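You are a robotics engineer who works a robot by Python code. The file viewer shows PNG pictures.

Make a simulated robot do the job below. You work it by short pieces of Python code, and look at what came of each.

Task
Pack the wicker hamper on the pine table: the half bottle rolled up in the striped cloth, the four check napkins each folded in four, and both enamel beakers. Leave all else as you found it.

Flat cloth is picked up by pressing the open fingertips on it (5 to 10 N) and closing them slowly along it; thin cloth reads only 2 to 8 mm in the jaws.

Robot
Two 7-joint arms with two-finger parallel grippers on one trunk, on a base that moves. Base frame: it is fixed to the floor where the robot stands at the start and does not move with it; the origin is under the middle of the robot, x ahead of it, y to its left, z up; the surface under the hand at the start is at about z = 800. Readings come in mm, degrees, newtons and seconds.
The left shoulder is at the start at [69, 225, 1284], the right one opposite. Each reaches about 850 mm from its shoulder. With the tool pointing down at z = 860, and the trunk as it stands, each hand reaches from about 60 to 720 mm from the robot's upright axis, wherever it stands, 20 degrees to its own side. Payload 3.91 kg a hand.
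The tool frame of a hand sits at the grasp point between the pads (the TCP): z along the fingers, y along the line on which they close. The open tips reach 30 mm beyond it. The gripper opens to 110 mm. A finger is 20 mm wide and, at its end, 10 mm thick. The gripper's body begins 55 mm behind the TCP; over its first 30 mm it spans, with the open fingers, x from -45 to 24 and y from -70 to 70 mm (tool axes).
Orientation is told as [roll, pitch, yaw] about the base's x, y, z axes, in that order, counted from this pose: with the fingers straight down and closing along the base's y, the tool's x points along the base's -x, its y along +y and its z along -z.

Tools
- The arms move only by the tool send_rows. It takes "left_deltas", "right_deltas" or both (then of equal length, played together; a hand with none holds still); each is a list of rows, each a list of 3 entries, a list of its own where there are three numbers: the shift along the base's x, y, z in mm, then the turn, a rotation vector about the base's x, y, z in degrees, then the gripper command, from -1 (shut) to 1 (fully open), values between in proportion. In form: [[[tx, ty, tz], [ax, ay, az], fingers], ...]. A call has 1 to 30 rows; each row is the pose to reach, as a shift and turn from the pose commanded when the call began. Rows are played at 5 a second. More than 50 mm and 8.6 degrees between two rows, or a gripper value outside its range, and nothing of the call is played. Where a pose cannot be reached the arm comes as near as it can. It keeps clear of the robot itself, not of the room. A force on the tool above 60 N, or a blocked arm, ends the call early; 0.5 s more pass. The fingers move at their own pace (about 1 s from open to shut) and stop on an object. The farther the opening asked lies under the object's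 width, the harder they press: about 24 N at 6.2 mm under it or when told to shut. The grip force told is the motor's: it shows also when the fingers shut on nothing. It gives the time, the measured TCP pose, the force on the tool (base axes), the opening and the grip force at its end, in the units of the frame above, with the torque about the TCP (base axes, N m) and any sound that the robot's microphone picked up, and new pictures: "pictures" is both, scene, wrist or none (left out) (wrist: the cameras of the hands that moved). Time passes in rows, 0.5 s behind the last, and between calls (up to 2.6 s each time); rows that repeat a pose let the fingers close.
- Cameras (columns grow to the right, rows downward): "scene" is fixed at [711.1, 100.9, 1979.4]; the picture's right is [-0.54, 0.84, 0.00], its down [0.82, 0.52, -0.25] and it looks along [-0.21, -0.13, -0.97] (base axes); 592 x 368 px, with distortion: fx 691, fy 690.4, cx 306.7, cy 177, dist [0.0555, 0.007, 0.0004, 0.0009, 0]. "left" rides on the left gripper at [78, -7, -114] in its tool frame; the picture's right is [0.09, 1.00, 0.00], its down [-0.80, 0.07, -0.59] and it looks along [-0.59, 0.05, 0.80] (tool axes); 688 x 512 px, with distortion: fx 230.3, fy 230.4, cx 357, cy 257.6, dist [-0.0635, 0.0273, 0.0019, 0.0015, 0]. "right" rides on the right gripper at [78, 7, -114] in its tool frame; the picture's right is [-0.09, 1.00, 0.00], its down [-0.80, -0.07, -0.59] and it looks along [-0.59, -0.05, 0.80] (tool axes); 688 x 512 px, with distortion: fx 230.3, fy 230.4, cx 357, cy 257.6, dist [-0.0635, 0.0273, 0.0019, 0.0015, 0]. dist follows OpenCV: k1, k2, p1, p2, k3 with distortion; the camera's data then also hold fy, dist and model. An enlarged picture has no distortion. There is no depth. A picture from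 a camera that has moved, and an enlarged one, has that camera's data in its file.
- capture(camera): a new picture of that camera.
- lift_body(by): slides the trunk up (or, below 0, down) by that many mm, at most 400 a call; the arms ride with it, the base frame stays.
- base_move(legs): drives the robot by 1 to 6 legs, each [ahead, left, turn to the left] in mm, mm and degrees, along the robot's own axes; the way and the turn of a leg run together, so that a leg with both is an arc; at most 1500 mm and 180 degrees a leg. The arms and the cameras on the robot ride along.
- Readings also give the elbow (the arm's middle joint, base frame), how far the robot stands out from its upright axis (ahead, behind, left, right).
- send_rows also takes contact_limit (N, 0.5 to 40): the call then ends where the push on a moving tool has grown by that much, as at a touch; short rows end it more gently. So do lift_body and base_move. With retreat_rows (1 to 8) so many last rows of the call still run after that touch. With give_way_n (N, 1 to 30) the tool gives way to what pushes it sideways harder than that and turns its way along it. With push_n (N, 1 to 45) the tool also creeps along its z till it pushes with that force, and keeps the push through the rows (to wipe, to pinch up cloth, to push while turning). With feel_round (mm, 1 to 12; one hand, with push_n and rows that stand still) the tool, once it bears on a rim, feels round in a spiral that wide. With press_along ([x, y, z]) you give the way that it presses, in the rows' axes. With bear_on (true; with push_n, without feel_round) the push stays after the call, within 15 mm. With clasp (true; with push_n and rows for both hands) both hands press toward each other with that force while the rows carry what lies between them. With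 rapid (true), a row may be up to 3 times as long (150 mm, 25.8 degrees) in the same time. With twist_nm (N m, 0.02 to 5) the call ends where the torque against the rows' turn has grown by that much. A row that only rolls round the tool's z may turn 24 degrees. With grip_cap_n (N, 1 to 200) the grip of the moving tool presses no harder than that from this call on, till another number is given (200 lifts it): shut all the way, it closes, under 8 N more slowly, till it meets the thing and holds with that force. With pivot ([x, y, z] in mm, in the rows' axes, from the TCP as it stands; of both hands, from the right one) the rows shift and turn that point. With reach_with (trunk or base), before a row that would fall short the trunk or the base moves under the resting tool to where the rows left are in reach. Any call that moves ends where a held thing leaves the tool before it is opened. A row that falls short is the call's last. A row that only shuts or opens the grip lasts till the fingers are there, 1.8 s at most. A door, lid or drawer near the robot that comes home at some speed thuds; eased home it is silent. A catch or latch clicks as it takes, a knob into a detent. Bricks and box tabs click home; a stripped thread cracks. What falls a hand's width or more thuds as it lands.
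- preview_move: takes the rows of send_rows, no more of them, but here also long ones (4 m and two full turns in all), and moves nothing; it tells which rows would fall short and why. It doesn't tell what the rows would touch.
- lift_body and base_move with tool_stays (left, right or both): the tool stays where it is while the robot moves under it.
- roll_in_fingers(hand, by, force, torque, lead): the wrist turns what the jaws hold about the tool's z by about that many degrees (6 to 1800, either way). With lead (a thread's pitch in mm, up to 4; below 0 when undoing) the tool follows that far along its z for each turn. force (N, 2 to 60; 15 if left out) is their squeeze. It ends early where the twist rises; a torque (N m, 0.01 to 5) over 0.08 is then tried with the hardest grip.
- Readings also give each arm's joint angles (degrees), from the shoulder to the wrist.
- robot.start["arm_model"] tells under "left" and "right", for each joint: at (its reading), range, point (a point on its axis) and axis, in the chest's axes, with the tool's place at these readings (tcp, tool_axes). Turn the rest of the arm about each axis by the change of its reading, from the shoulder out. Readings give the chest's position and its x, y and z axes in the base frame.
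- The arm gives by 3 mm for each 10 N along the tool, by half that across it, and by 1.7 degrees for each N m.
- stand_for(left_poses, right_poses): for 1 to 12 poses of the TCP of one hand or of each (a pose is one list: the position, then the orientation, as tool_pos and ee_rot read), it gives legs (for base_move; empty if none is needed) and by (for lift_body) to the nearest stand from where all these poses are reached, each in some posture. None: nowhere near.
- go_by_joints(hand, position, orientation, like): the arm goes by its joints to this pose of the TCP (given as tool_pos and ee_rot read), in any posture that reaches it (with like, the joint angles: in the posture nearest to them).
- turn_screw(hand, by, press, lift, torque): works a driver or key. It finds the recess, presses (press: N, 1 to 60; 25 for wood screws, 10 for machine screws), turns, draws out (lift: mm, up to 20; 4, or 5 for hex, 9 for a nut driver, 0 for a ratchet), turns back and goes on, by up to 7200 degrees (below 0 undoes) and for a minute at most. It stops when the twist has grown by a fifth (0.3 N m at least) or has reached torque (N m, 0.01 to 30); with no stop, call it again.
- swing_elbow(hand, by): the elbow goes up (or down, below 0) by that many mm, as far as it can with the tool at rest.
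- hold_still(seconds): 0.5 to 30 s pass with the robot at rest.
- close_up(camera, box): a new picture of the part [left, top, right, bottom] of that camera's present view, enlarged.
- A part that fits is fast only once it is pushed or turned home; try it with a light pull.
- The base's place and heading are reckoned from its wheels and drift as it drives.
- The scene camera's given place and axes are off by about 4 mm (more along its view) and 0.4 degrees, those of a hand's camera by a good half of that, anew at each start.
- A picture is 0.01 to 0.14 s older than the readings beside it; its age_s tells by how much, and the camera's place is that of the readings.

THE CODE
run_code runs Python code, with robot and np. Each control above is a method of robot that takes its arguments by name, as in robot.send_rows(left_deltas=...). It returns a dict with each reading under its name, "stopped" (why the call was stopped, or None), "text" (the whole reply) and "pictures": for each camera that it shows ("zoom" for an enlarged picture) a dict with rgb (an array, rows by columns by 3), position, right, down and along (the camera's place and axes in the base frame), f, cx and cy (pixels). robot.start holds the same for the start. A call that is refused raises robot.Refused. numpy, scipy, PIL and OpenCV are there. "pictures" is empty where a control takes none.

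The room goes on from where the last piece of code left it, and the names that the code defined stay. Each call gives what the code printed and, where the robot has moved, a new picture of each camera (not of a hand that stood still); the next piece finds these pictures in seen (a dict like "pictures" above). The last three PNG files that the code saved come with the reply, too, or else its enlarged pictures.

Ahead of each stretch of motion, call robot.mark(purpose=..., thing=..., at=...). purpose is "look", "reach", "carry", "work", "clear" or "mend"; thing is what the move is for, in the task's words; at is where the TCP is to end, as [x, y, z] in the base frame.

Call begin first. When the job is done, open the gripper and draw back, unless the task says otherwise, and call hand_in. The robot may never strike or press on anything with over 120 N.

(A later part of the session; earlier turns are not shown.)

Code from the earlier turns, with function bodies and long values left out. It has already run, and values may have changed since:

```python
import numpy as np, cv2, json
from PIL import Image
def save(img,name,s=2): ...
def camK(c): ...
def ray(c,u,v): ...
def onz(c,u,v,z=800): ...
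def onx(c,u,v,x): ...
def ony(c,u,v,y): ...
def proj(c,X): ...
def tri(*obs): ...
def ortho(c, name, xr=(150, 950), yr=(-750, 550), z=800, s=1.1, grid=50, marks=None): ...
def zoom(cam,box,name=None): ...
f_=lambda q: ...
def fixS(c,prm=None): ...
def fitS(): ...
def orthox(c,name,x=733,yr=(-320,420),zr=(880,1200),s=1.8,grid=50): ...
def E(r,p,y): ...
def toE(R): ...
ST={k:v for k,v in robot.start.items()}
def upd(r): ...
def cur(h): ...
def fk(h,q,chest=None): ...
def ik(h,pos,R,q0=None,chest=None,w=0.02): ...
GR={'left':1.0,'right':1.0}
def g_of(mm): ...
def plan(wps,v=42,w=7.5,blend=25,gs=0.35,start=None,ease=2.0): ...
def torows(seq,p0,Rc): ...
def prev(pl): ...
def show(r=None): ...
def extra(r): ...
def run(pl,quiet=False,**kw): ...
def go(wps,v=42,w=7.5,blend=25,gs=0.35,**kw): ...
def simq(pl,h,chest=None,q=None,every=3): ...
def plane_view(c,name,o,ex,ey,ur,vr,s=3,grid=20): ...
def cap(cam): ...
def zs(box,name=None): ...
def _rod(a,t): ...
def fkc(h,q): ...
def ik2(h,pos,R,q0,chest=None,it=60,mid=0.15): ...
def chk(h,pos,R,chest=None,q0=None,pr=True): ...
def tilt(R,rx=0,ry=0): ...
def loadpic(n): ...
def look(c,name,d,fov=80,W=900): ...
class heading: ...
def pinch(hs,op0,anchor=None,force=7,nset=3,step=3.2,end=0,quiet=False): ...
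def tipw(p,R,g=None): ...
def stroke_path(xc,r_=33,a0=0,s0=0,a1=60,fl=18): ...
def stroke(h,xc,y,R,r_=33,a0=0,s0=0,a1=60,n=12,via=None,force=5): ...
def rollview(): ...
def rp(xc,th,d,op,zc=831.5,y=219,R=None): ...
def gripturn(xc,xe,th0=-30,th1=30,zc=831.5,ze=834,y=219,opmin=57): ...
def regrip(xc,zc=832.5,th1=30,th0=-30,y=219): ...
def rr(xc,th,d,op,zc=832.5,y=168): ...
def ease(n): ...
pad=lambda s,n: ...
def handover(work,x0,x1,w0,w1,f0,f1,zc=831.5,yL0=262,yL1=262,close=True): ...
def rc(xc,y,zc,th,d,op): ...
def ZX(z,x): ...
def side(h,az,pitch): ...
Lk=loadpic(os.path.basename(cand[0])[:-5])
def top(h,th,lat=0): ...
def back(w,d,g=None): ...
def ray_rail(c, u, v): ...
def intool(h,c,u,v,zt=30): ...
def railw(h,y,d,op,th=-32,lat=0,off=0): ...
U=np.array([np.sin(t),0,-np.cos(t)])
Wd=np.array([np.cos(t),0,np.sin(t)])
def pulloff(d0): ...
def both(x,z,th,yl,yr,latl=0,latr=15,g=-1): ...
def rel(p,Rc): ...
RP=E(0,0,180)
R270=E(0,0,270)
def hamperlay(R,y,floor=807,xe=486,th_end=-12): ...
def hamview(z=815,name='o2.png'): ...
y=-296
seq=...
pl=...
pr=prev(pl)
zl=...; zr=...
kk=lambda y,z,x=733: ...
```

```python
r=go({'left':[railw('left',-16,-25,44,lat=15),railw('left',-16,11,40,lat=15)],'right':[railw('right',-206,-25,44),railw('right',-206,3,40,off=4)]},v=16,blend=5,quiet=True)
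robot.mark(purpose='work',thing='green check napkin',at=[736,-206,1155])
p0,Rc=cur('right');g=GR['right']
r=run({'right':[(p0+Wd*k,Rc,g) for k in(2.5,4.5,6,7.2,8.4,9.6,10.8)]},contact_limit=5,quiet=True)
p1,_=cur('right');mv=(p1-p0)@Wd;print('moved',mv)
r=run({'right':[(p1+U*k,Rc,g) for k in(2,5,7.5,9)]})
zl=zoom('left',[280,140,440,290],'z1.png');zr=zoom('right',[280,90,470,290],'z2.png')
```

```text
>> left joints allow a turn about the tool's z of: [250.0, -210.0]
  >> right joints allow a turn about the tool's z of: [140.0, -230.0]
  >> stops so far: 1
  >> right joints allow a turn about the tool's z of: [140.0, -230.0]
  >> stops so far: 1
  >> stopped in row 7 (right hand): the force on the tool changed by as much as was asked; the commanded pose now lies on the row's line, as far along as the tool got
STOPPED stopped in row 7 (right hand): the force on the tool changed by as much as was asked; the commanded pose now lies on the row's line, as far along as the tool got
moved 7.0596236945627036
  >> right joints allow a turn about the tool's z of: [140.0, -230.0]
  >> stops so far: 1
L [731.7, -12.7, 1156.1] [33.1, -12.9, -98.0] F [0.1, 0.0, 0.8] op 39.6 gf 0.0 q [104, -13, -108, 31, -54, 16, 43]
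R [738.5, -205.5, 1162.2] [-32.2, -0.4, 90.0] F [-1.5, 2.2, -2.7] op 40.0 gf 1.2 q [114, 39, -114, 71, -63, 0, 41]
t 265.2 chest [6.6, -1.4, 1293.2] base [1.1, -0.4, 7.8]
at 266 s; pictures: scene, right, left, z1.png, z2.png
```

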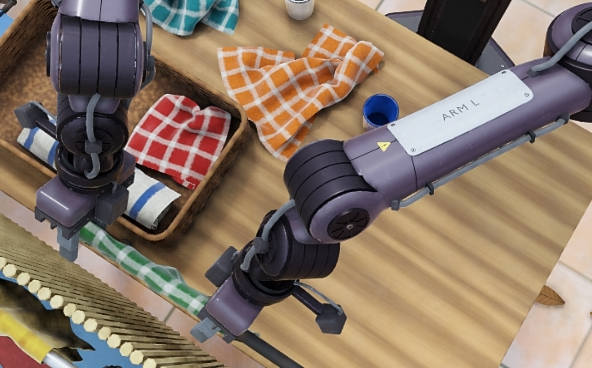

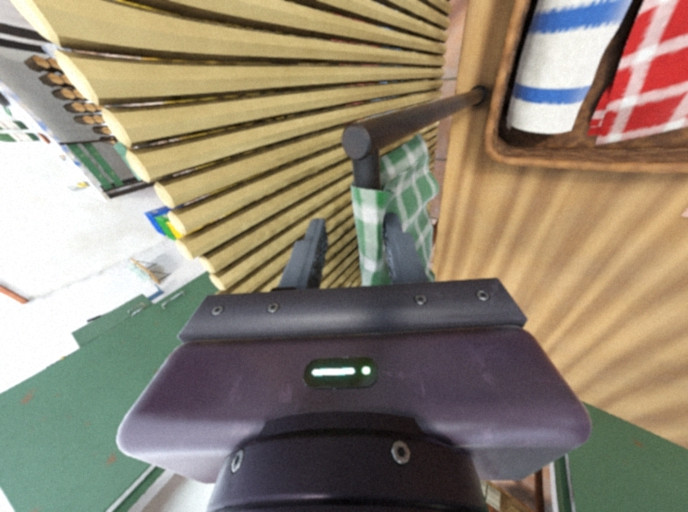

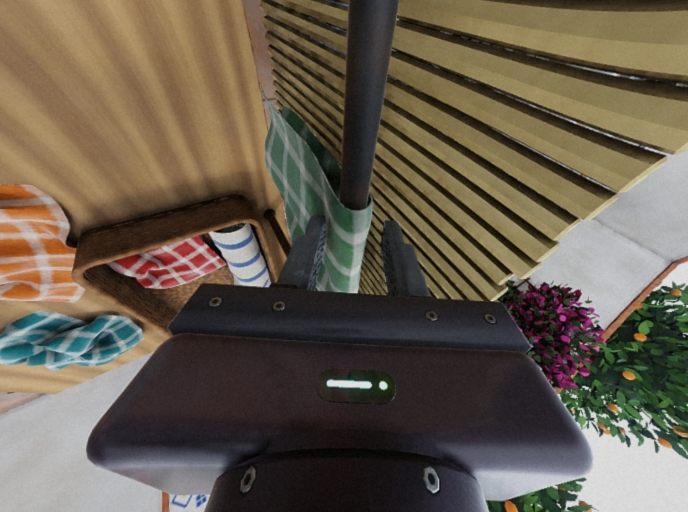

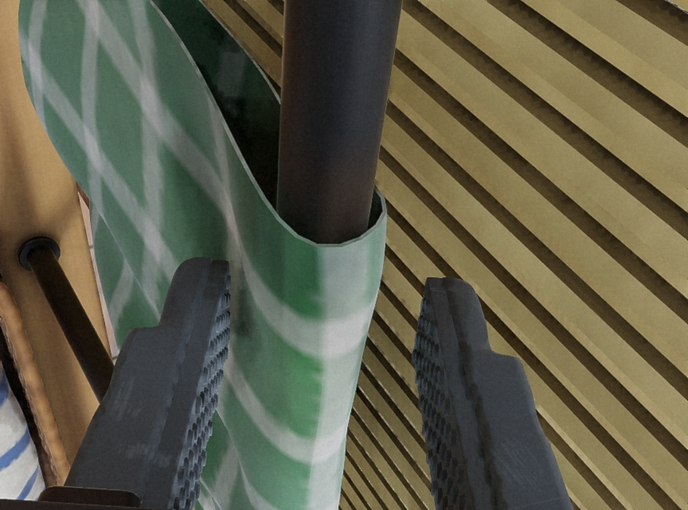

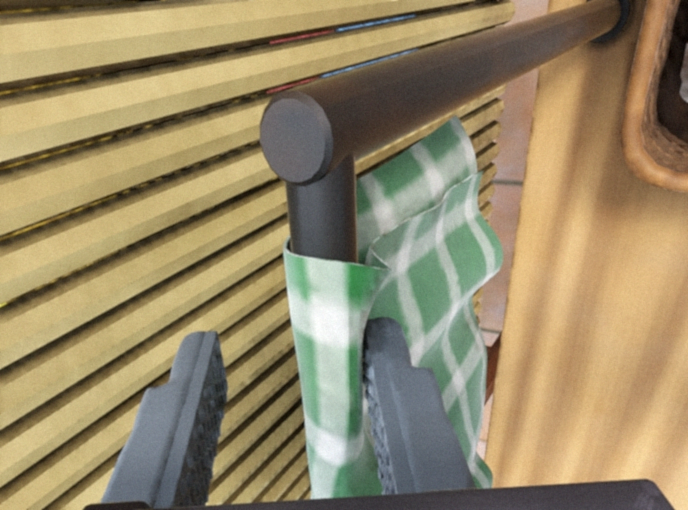

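```python
pL,RLc=cur('left');pR,RRc_=cur('right')
Ls=[(pL,RLc,g_of(o)) for o in(35,29,23,17)]+[(pL,RLc,-1)]
Rs=[(pR-Wd*k,RRc_,g_of(o)) for k,o in((2.5,35),(5.5,29),(8.5,23),(11,17))]+[(pR-Wd*11,RRc_,-1)]
r=run({'left':Ls,'right':Rs},grip_cap_n=10)
pL,RLc=cur('left');pR,RRc_=cur('right')
r=run({'left':[(pL-U*k,RLc,-1) for k in pulloff(11)],'right':[(pR-U*k,RRc_,-1) for k in pulloff(12)]})
zl=zoom('left',[280,140,440,290],'z1.png');zr=zoom('right',[280,140,440,290],'z2.png')
```

```text
>> left joints allow a turn about the tool's z of: [250.0, -210.0]
  >> right joints allow a turn about the tool's z of: [140.0, -230.0]
  >> stops so far: 1
L [729.8, -12.5, 1154.5] [32.7, -13.1, -98.0] F [-5.3, 2.0, -0.8] op 17.6 gf 8.8 q [104, -13, -108, 31, -54, 16, 43]
R [729.2, -205.0, 1156.3] [-32.0, -0.4, 90.0] F [0.3, 2.3, -1.1] op 17.7 gf 8.2 q [114, 41, -113, 74, -63, -1, 42]
t 267.5 chest [6.0, -1.0, 1293.2] base [1.0, -0.4, 7.8]
  >> left joints allow a turn about the tool's z of: [260.0, -200.0]
  >> right joints allow a turn about the tool's z of: [140.0, -230.0]
  >> stops so far: 1
L [712.9, -11.5, 1185.7] [33.2, -12.9, -98.0] F [0.6, -0.6, 0.1] op 2.2 gf 8.9 q [107, -7, -104, 41, -58, 12, 45]
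R [710.9, -205.2, 1186.0] [-32.2, -0.5, 89.9] F [0.3, 2.1, -2.9] op 2.2 gf 8.3 q [118, 43, -111, 78, -68, -2, 43]
t 271.6 chest [6.6, -1.2, 1293.2] base [1.1, -0.4, 7.8]
at 272 s; pictures: scene, right, left, z1.png, z2.png
```

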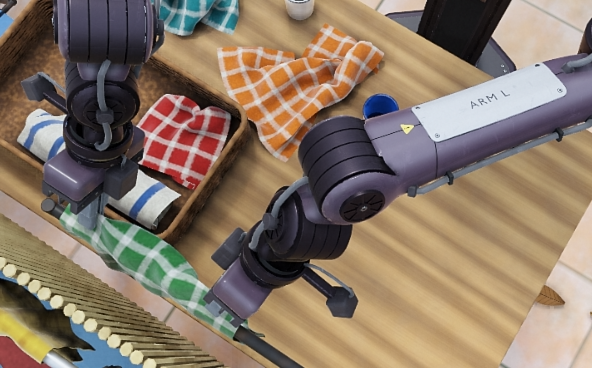

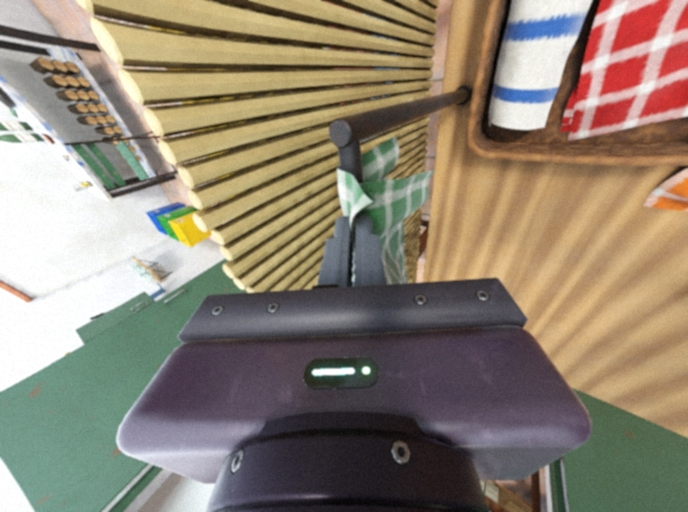

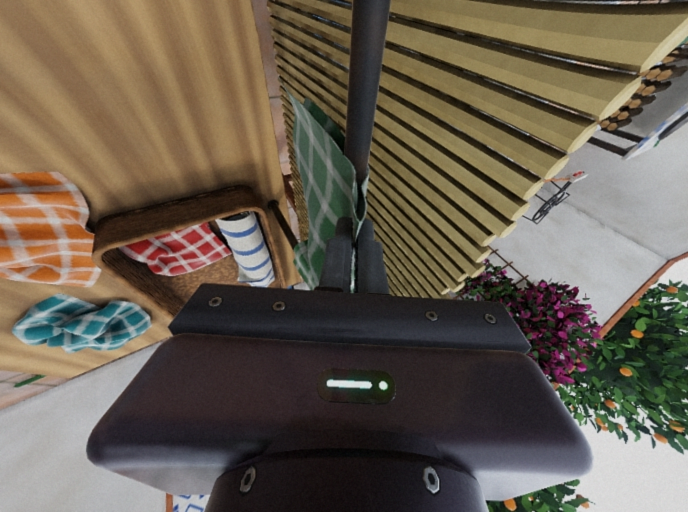

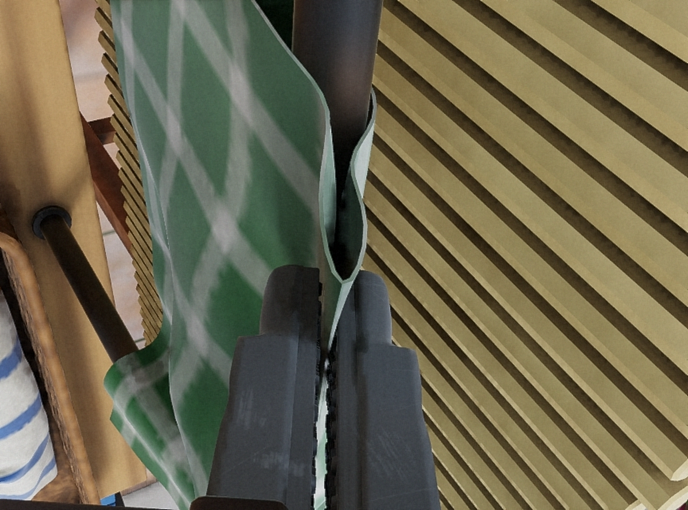

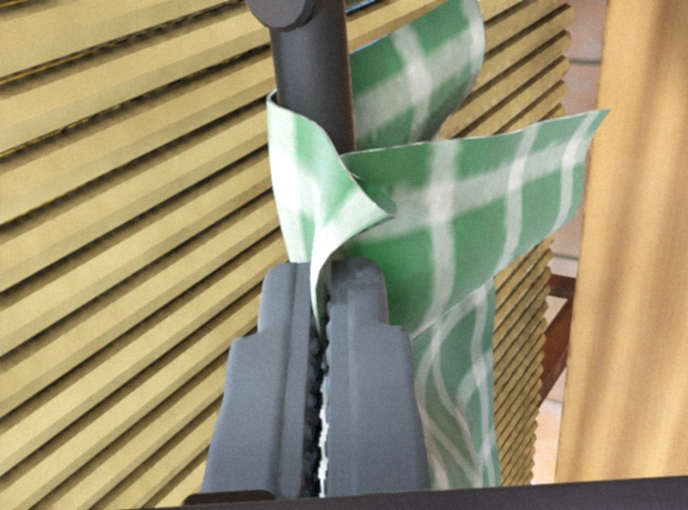

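```python
def bothg(x,z,th,yl,yr): return both(x,z,th,yl,yr,15,0)
ws=[bothg(695,1182,-36,-15,-207),bothg(635,1155,-45,-8,-205),bothg(600,1090,-48,30,-171),bothg(625,1030,-42,115,-89),bothg(655,975,-38,138,-68)]
pl=plan({'left':[w[0] for w in ws],'right':[w[1] for w in ws]},v=26,blend=18)
ws=[bothg(648,945,-38,139,-68),bothg(613,912,-38,139,-68),bothg(548,850,-38,139,-69),bothg(500,812,-38,139,-69)]
p2=plan({'left':[w[0] for w in ws],'right':[w[1] for w in ws]},v=18,blend=8,start={h:pl[h][-1] for h in pl})
full={h:pl[h]+p2[h] for h in pl};pr=prev(full)
if 'every row' in pr['text']:
    robot.mark(purpose='carry',thing='green check napkin',at=[482,-69,836])
    r=run(pl,grip_cap_n=200,quiet=True)
    if not r['stopped'] and min(ST['left_opening'],ST['right_opening'])>1:
        r=go({'left':[w[0] for w in ws],'right':[w[1] for w in ws]},v=18,blend=8)
    zl=zoom('left',[220,60,620,300],'z1.png');zr=zoom('right',[80,60,480,300],'z2.png')
    def tabview(name='o2.png',z=803): ortho(zs([180,130,440,368]),name,xr=(420,720),yr=(-180,230),s=2.4,grid=20,z=z)
    tabview()
```

```text
every row is in reach
  >> left joints allow a turn about the tool's z of: [230.0, -230.0]
  >> right joints allow a turn about the tool's z of: [300.0, -250.0]
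  >> stops so far: 1
  >> left joints allow a turn about the tool's z of: [210.0, -250.0]
  >> right joints allow a turn about the tool's z of: [280.0, -270.0]
  >> stops so far: 1
L [482.1, 145.5, 834.8] [39.0, -11.9, -99.4] F [1.3, -2.3, 2.4] op 2.1 gf 24.4 q [75, 39, -125, 101, -5, -32, 26]
R [481.3, -69.1, 836.7] [-38.1, 0.0, 89.9] F [1.4, 4.8, -2.2] op 2.1 gf 23.9 q [79, 31, -126, 105, -39, -56, 70]
t 280.2 chest [4.9, 0.7, 1293.0] base [1.1, -0.4, 7.8]
at 280 s; pictures: scene, right, left, z1.png, z2.png, o2.png
```

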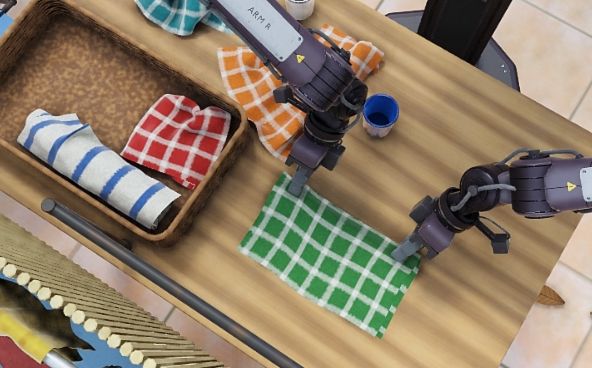

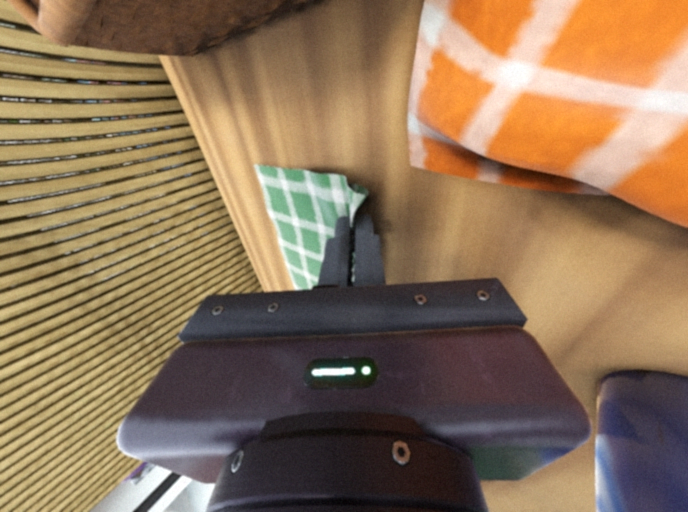

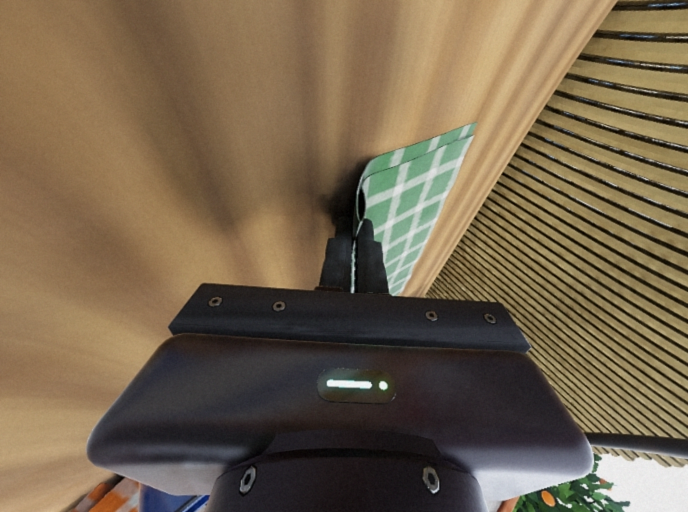

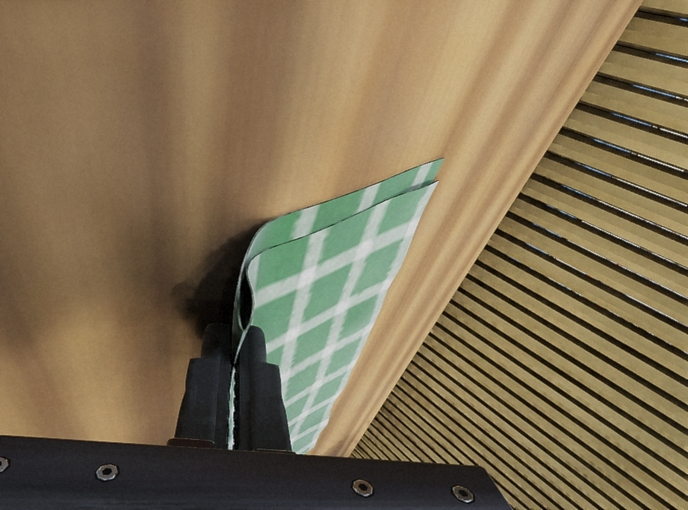

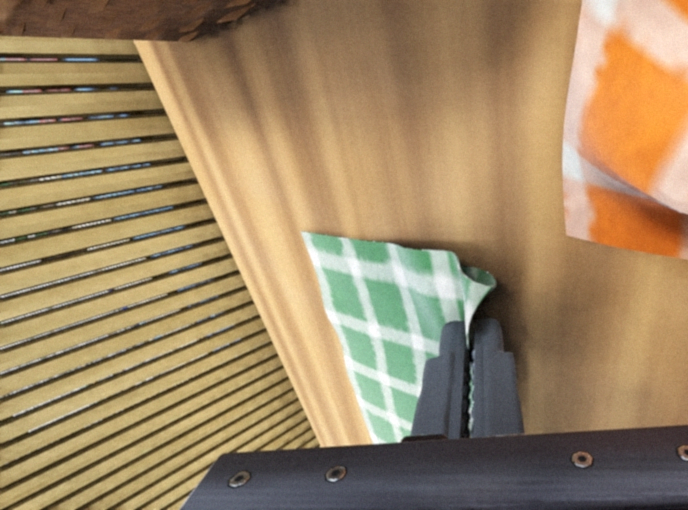

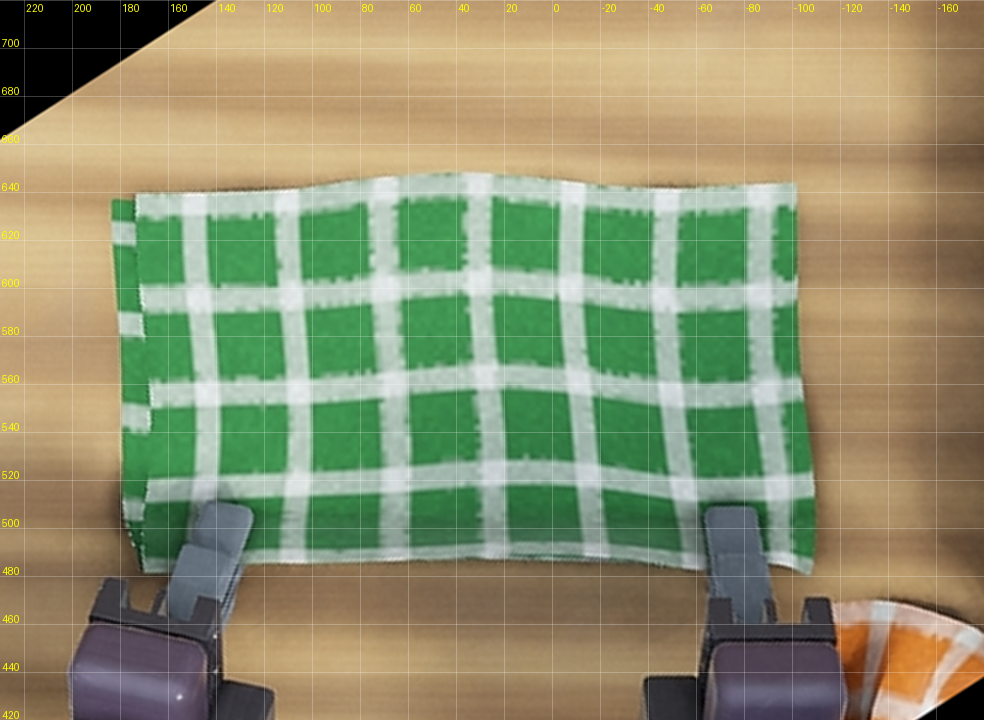

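```python
robot.mark(purpose='clear',thing='green check napkin',at=[420,280,975])
pL,RLc=cur('left');pR,RRc_=cur('right')
Ls=rel(pL,RLc);Rs=rel(pR,RRc_)
pl=plan({'left':[([437,170,905],top('left',-30,15),g_of(30)),([420,280,975],top('left',-15,15),g_of(40))],
         'right':[([455,-60,915],top('right',-25,3),g_of(35)),([530,-5,925],tilt(E(0,0,160),0,-4),g_of(70))]},start={'left':Ls[-1],'right':Rs[-1]},blend=20)
full={'left':Ls+pl['left'],'right':Rs+pl['right']};pr=prev(full)
if 'every row' in pr['text']:
    r=run(full)
    tabview();ortho(cap('right'),'o1.png',xr=(420,720),yr=(-180,230),s=2.4,grid=20,z=803);
```

```text
every row is in reach
  >> left joints allow a turn about the tool's z of: [210.0, -130.0]
  >> right joints allow a turn about the tool's z of: [180.0, -190.0]
  >> stops so far: 1
L [421.0, 282.5, 975.0] [15.6, -14.4, -93.9] F [-2.3, 1.3, 0.0] op 40.1 gf 0.0 q [100, 67, -116, 117, -52, -2, 37]
R [531.1, -7.0, 924.0] [-1.2, 3.8, 159.7] F [0.2, 0.3, -0.2] op 71.0 gf 0.1 q [93, 18, -115, 82, -66, 2, 3]
t 285.3 chest [5.1, 2.0, 1292.9] base [1.1, -0.4, 7.8]
at 285 s; pictures: scene, right, left, o2.png, o1.png
```

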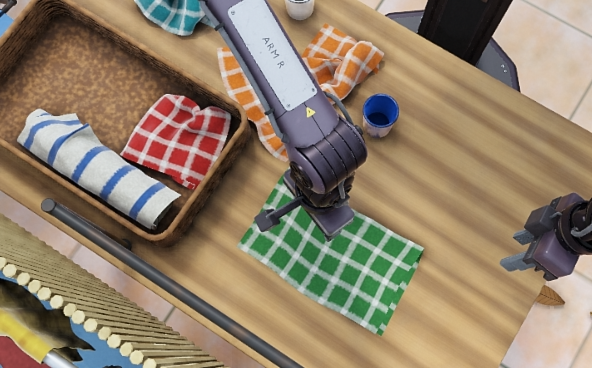

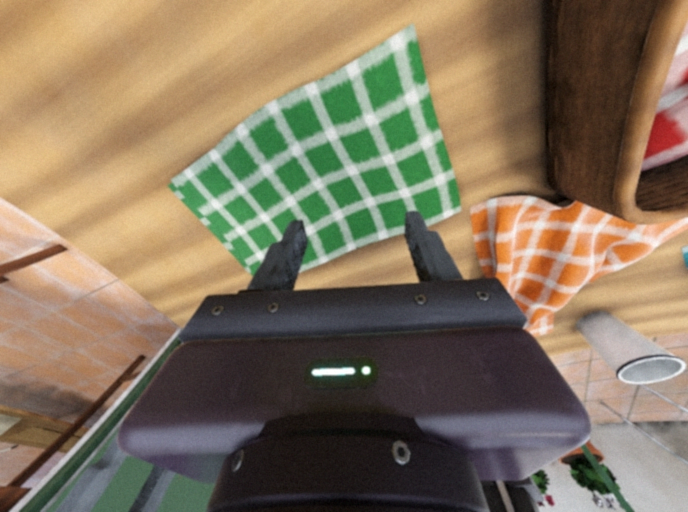

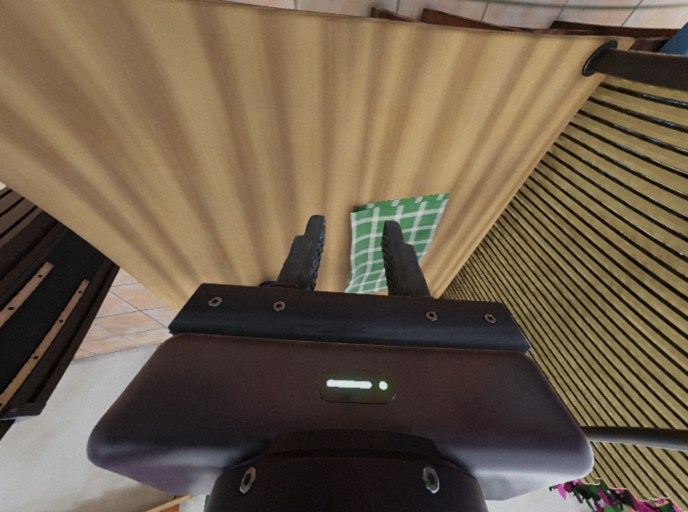

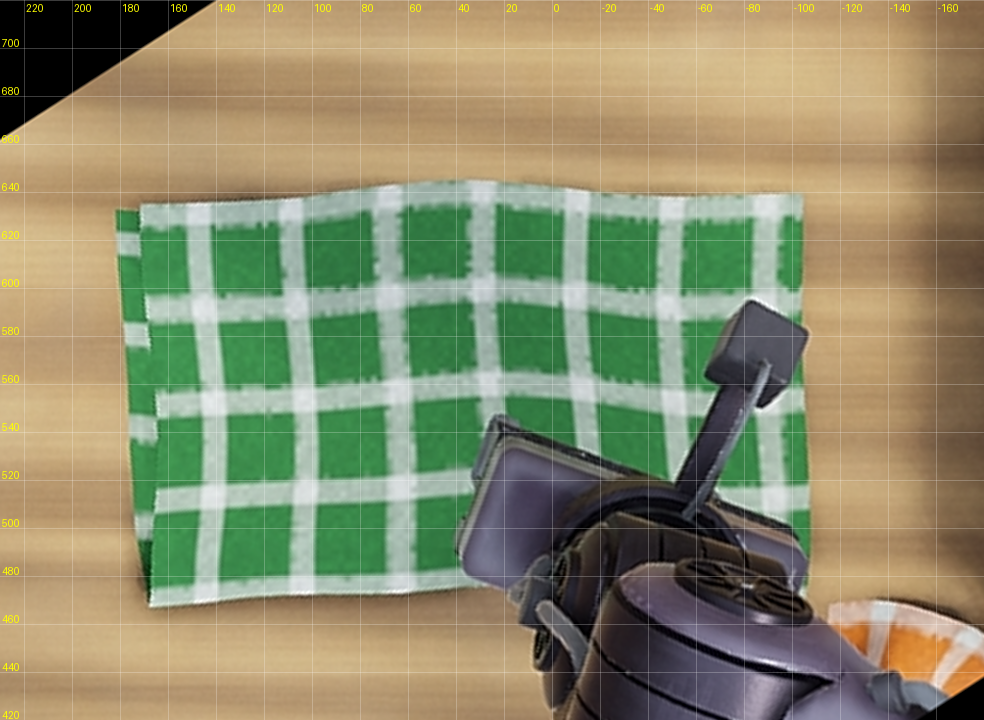

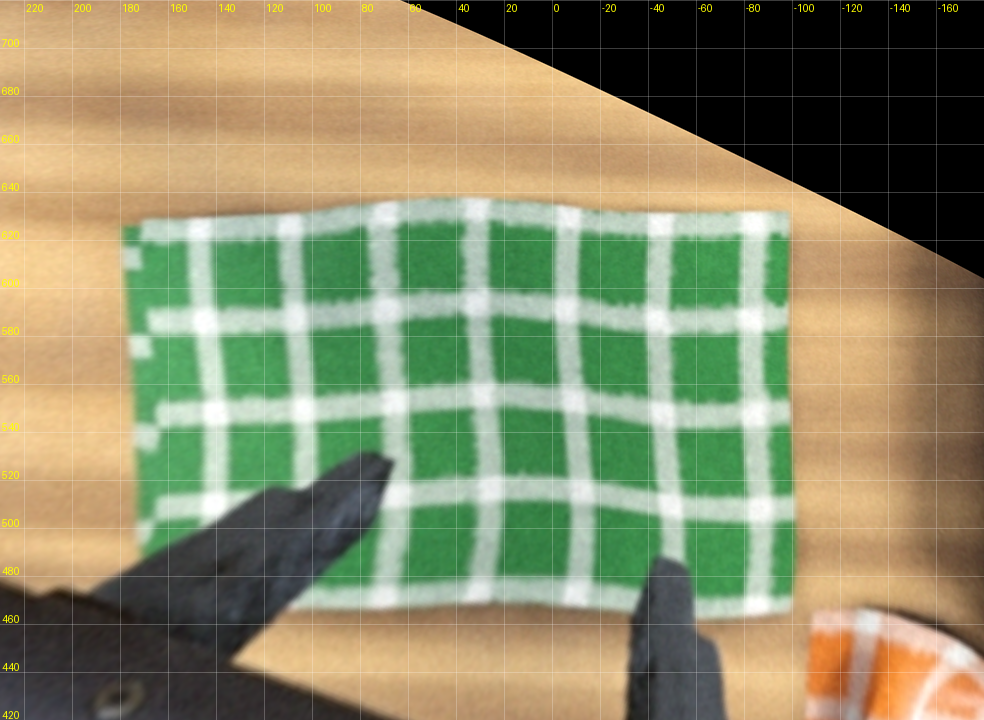

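```python
robot.mark(purpose='reach',thing='green check napkin',at=[554,36,833])
r=go({'right':[([551,30,875],RP,g_of(70)),([554,36,836],RP,g_of(70))]},v=25,blend=12,quiet=True)
r=pinch(['right'],70,None,force=8,step=5)
zr=zoom('right',[180,60,540,300],'z2.png');tabview()
```

```text
>> right joints allow a turn about the tool's z of: [320.0, -160.0]
  >> stops so far: 1
  >> left_mean force: [-0.42, 0.69, -0.89]
  >> right_mean force: [-0.33, -0.61, 7.29]
  >> right joints allow a turn about the tool's z of: [320.0, -160.0]
  >> stops so far: 1
L [420.5, 282.7, 975.1] [15.6, -14.4, -93.9] F [-0.1, -0.2, -0.5] op 40.1 gf 0.0 q [100, 67, -116, 117, -52, -2, 38]
R [555.2, 36.8, 831.7] [0.1, -0.1, 179.9] F [-0.6, 0.8, 8.2] op 13.0 gf 22.0 q [82, 0, -123, 52, -58, 13, -24]
t 291.4 chest [3.9, 2.9, 1292.9] base [1.0, -0.4, 7.8]
at 291 s; pictures: scene, right, z2.png, o2.png
```

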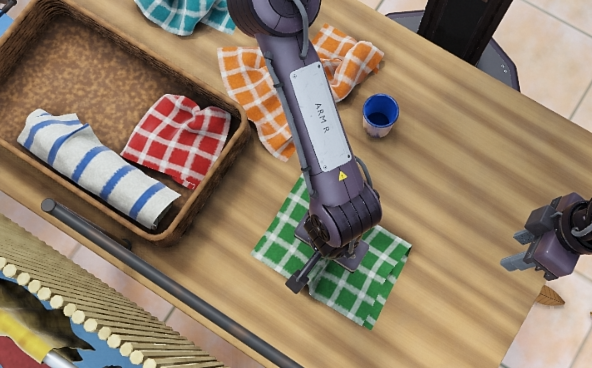

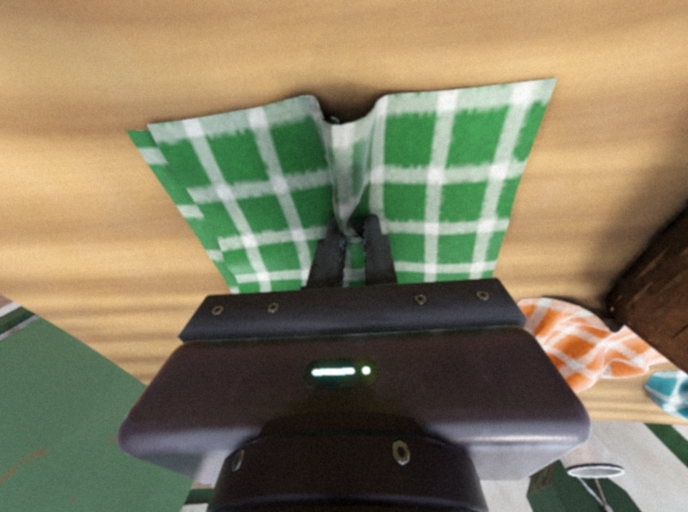

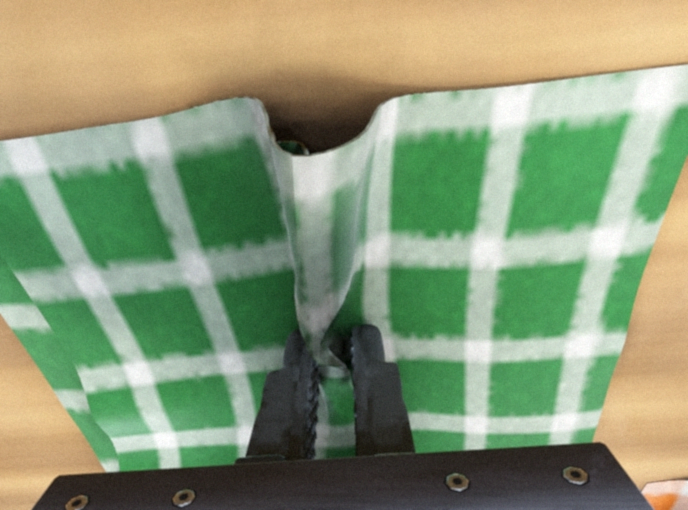

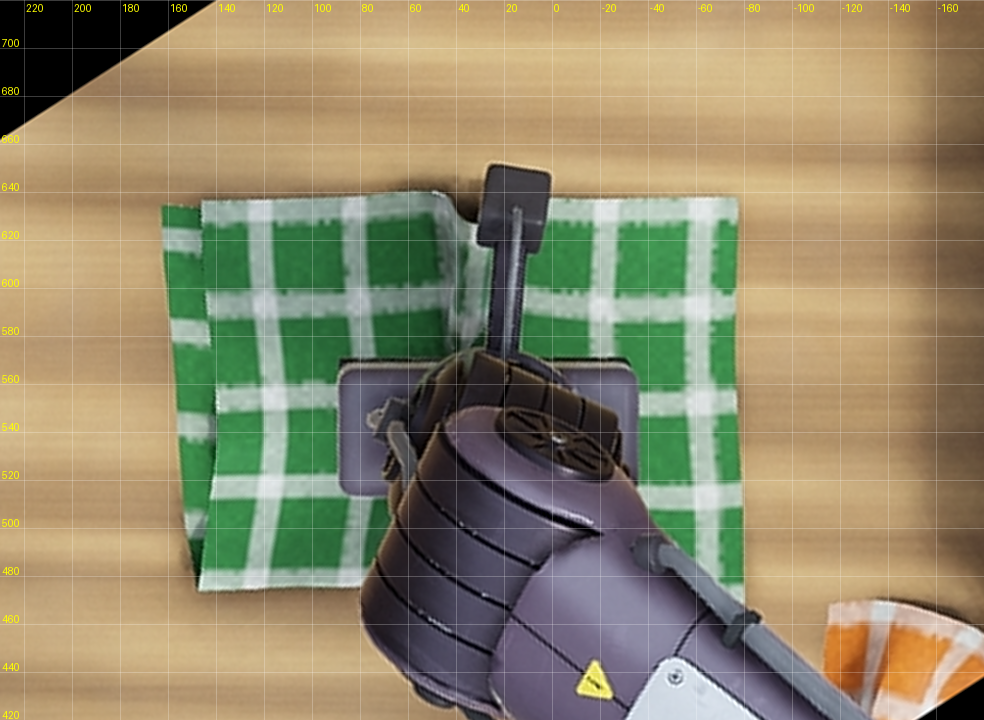

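```python
R90=E(0,0,90)
robot.mark(purpose='carry',thing='green check napkin',at=[480,-457,856])
r=go({'right':[([554,36,870],RP,-1),([548,22,985],tilt(RP,0,-5),-1)]},v=18,blend=10)
zr=zoom('right',[180,60,540,300],'z1.png');zl=zoom('left',[290,170,440,300],'z3.png')
pl=plan({'right':[tipw([560,-60,1040],tilt(E(0,0,160),0,-15),-1),tipw([590,-300,1050],tilt(E(0,0,110),0,-24),-1),tipw([610,-450,1035],tilt(R90,0,-25),-1),hamperlay(R90,-457)[0]]},v=28,blend=20)
p2=plan({'right':hamperlay(R90,-457)[1:]},v=15,blend=8,start={'right':pl['right'][-1]})
full={'right':pl['right']+p2['right']};pr=prev(full);simq(full,'right');
```

```text
>> right joints allow a turn about the tool's z of: [190.0, -170.0]
  >> stops so far: 1
L [420.6, 282.4, 975.1] [15.6, -14.4, -93.9] F [-0.2, 1.5, -0.5] op 40.1 gf 0.1 q [100, 67, -116, 117, -52, -2, 37]
R [546.7, 21.2, 982.1] [-0.3, 4.9, -179.6] F [0.5, -0.3, -2.1] op 12.4 gf 20.9 q [100, 14, -113, 80, -69, 8, -16]
t 294.0 chest [5.0, 2.2, 1292.9] base [1.1, -0.4, 7.8]
every row is in reach
0 [547.  13. 991.] [ 100.   16. -113.   81.  -69.    7.  -15.] 0.0 0.0 elbow [ 397. -234. 1338.]
3 [ 551.  -41. 1048.] [ 107.   28. -110.   95.  -73.    2.   -1.] 0.0 0.0 elbow [ 379. -298. 1365.]
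6 [ 558. -112. 1071.] [ 110.   42. -109.  103.  -74.   -3.    9.] 0.0 0.0 elbow [ 348. -364. 1366.]
9 [ 566. -192. 1074.] [ 110.   56. -110.  106.  -72.   -6.   14.] 0.0 0.0 elbow [ 305. -423. 1351.]
12 [ 575. -272. 1076.] [ 111.   68. -111.  106.  -70.   -8.   18.] 0.0 0.0 elbow [ 258. -463. 1334.]
15 [ 584. -351. 1072.] [ 111.   77. -111.  100.  -68.   -7.   16.] 0.0 0.0 elbow [ 222. -484. 1319.]
18 [ 595. -429. 1063.] [ 110.   81. -112.   89.  -64.   -3.   13.] 0.0 0.0 elbow [ 205. -492. 1311.]
21 [ 608. -456. 1004.] [ 103.   77. -115.   81.  -54.   -0.   12.] 0.0 0.0 elbow [ 221. -485. 1304.]
24 [ 600. -457.  976.] [ 100.   78. -117.   81.  -50.   -0.   13.] 0.0 0.0 elbow [ 220. -486. 1299.]
27 [ 577. -457.  942.] [  97.   80. -119.   84.  -45.   -2.   13.] 0.0 0.0 elbow [ 209. -491. 1292.]
30 [ 547. -457.  913.] [  94.   82. -121.   87.  -42.   -3.   13.] 0.0 0.0 elbow [ 198. -495. 1288.]
33 [ 517. -457.  885.] [  92.   83. -123.   89.  -41.   -3.   13.] 0.0 0.0 elbow [ 192. -497. 1285.]
36 [ 484. -457.  860.] [  90.   83. -125.   89.  -42.   -2.   14.] 0.0 0.0 elbow [ 195. -495. 1282.]
37 [ 480. -457.  856.] [  89.   82. -125.   89.  -43.   -2.   14.] 0.0 0.0 elbow [ 196. -495. 1282.]
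at 295 s; pictures: scene, right, z1.png, z3.png
```

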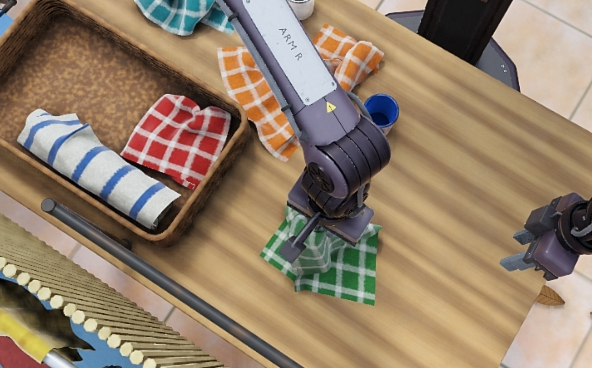

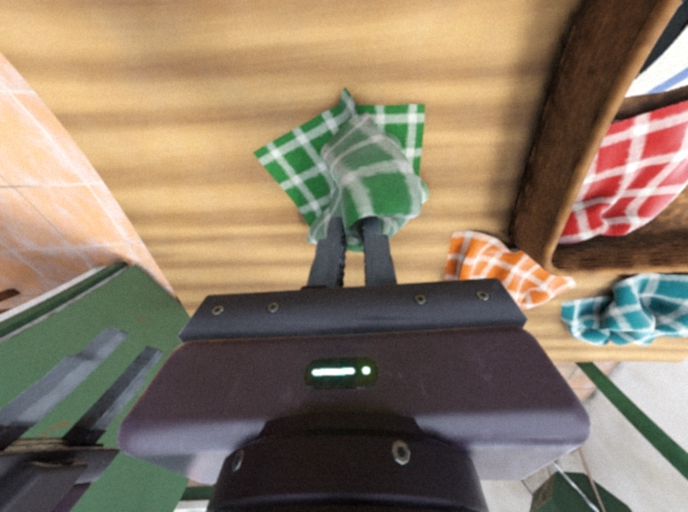

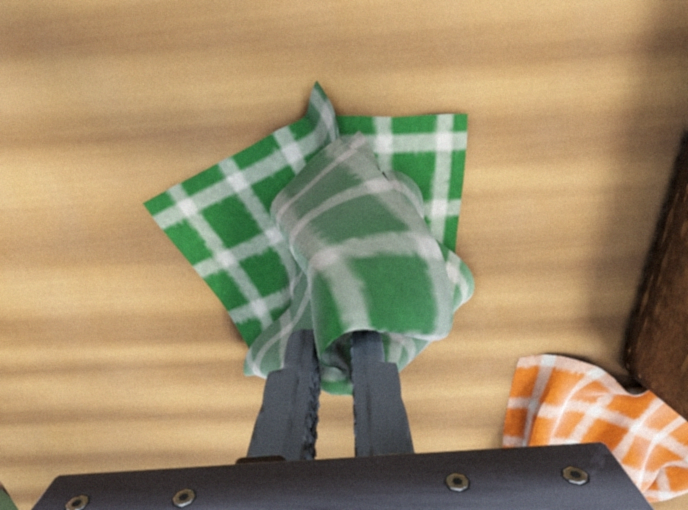

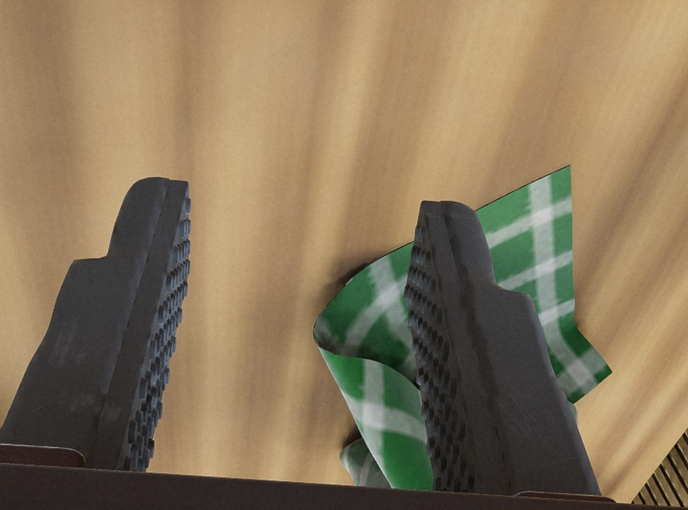

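```python
robot.mark(purpose='mend',thing='green check napkin',at=[440,45,850])
pl=plan({'right':[tipw([480,35,900],tilt(RP,0,-8),-1),tipw([425,50,822],tilt(RP,0,-10),-1)]},v=20,blend=10)
a=pl['right'][-1]
seq=[(a[0],a[1],g_of(20)),(a[0]+[0,0,8],a[1],g_of(34))]
seq+=plan({'right':[(a[0]+[10,-15,70],a[1],g_of(40)),([500,-90,950],tilt(E(0,0,135),0,-8),g_of(40))]},v=30,start={'right':seq[-1]})['right']
pl['right']+=seq;pr=prev(pl)
if 'every row' in pr['text']:
    r=run(pl)
    ortho(zs([200,80,470,368]),'o2.png',xr=(320,700),yr=(-160,240),s=2.4,grid=20,z=802)
    ortho(cap('right'),'o1.png',xr=(320,700),yr=(-160,240),s=2.4,grid=20,z=802)
```

```text
every row is in reach
  >> right joints allow a turn about the tool's z of: [150.0, -210.0]
  >> stops so far: 1
L [420.7, 282.2, 975.0] [15.6, -14.4, -93.9] F [-2.1, 1.9, 0.5] op 40.1 gf 0.0 q [100, 67, -116, 117, -52, -2, 38]
R [500.2, -90.7, 949.8] [-5.4, 5.8, 134.7] F [0.1, -0.2, -1.6] op 40.3 gf 0.1 q [96, 37, -113, 103, -68, -7, 28]
t 300.6 chest [4.8, 1.8, 1290.5] base [1.1, -0.4, 7.8]
at 301 s; pictures: scene, right, o2.png, o1.png
```

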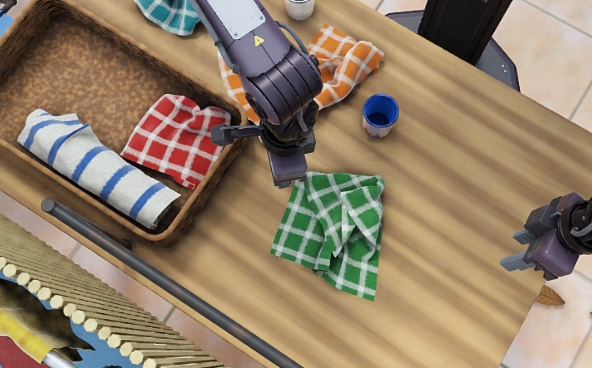

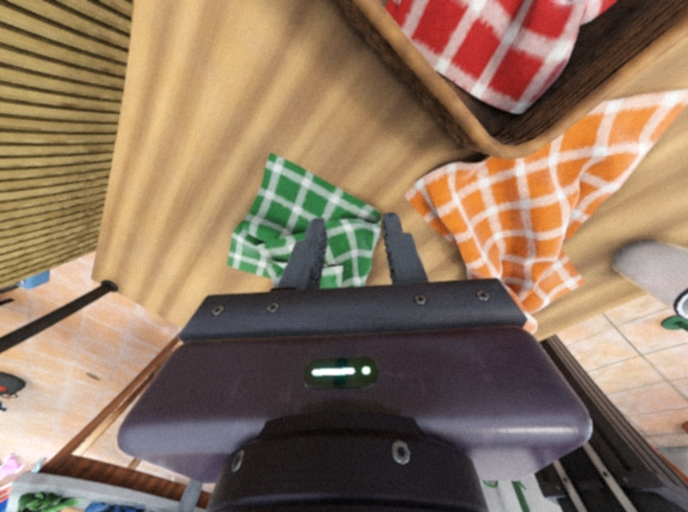

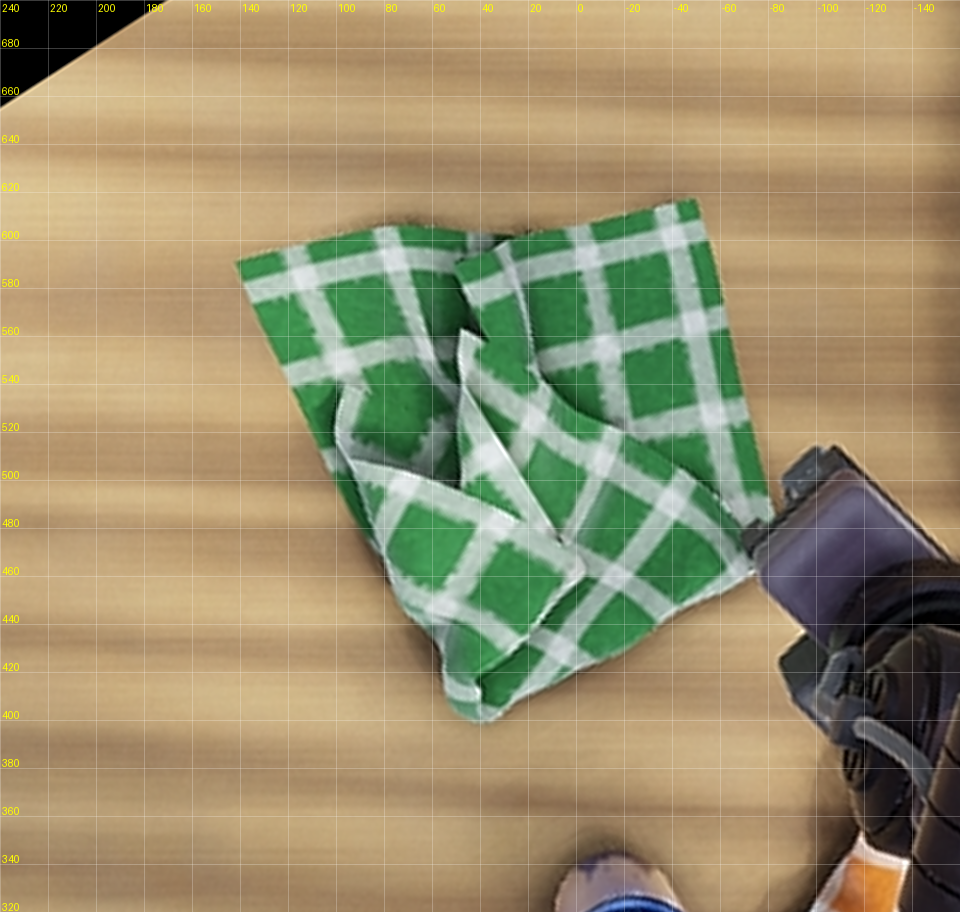

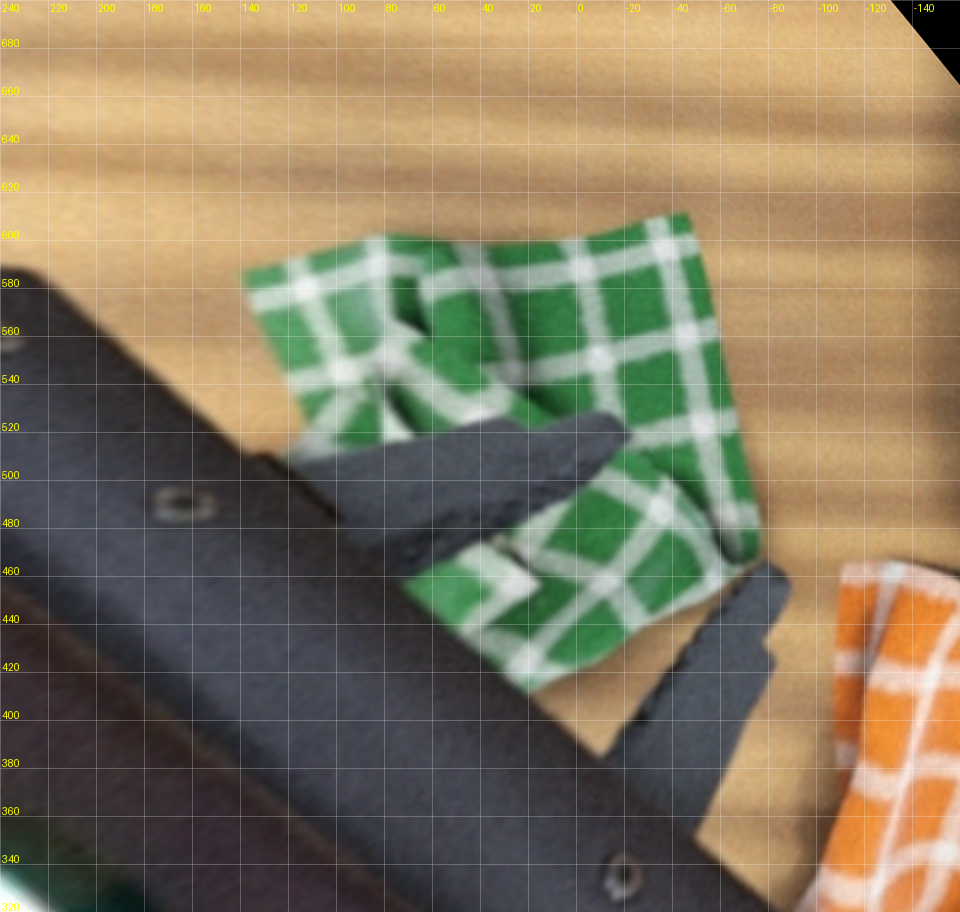

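```python
import inspect
s=zs([0,0,592,368],'o1.png')
ortho(zs([180,100,460,368]),'o2.png',xr=(340,720),yr=(-180,230),s=2.4,grid=20,z=803)
cr=cap('right');cl=cap('left')
a=ortho(cr,None,xr=(380,680),yr=(-140,200),s=2.0,grid=20,z=802)
b=ortho(cl,None,xr=(380,680),yr=(-140,200),s=2.0,grid=20,z=802)
Image.fromarray(np.hstack([b,a])).save('o3.png')
show()
```

```text
L [420.7, 282.2, 975.0] [15.6, -14.4, -93.9] F [-2.1, 1.9, 0.5] op 40.1 gf 0.0 q [100, 67, -116, 117, -52, -2, 38]
R [500.2, -90.7, 949.8] [-5.4, 5.8, 134.7] F [0.1, -0.2, -1.6] op 40.3 gf 0.1 q [96, 37, -113, 103, -68, -7, 28]
t 300.6 chest [4.8, 1.8, 1290.5] base [1.1, -0.4, 7.8]
at 301 s; pictures: o1.png, o2.png, o3.png
```

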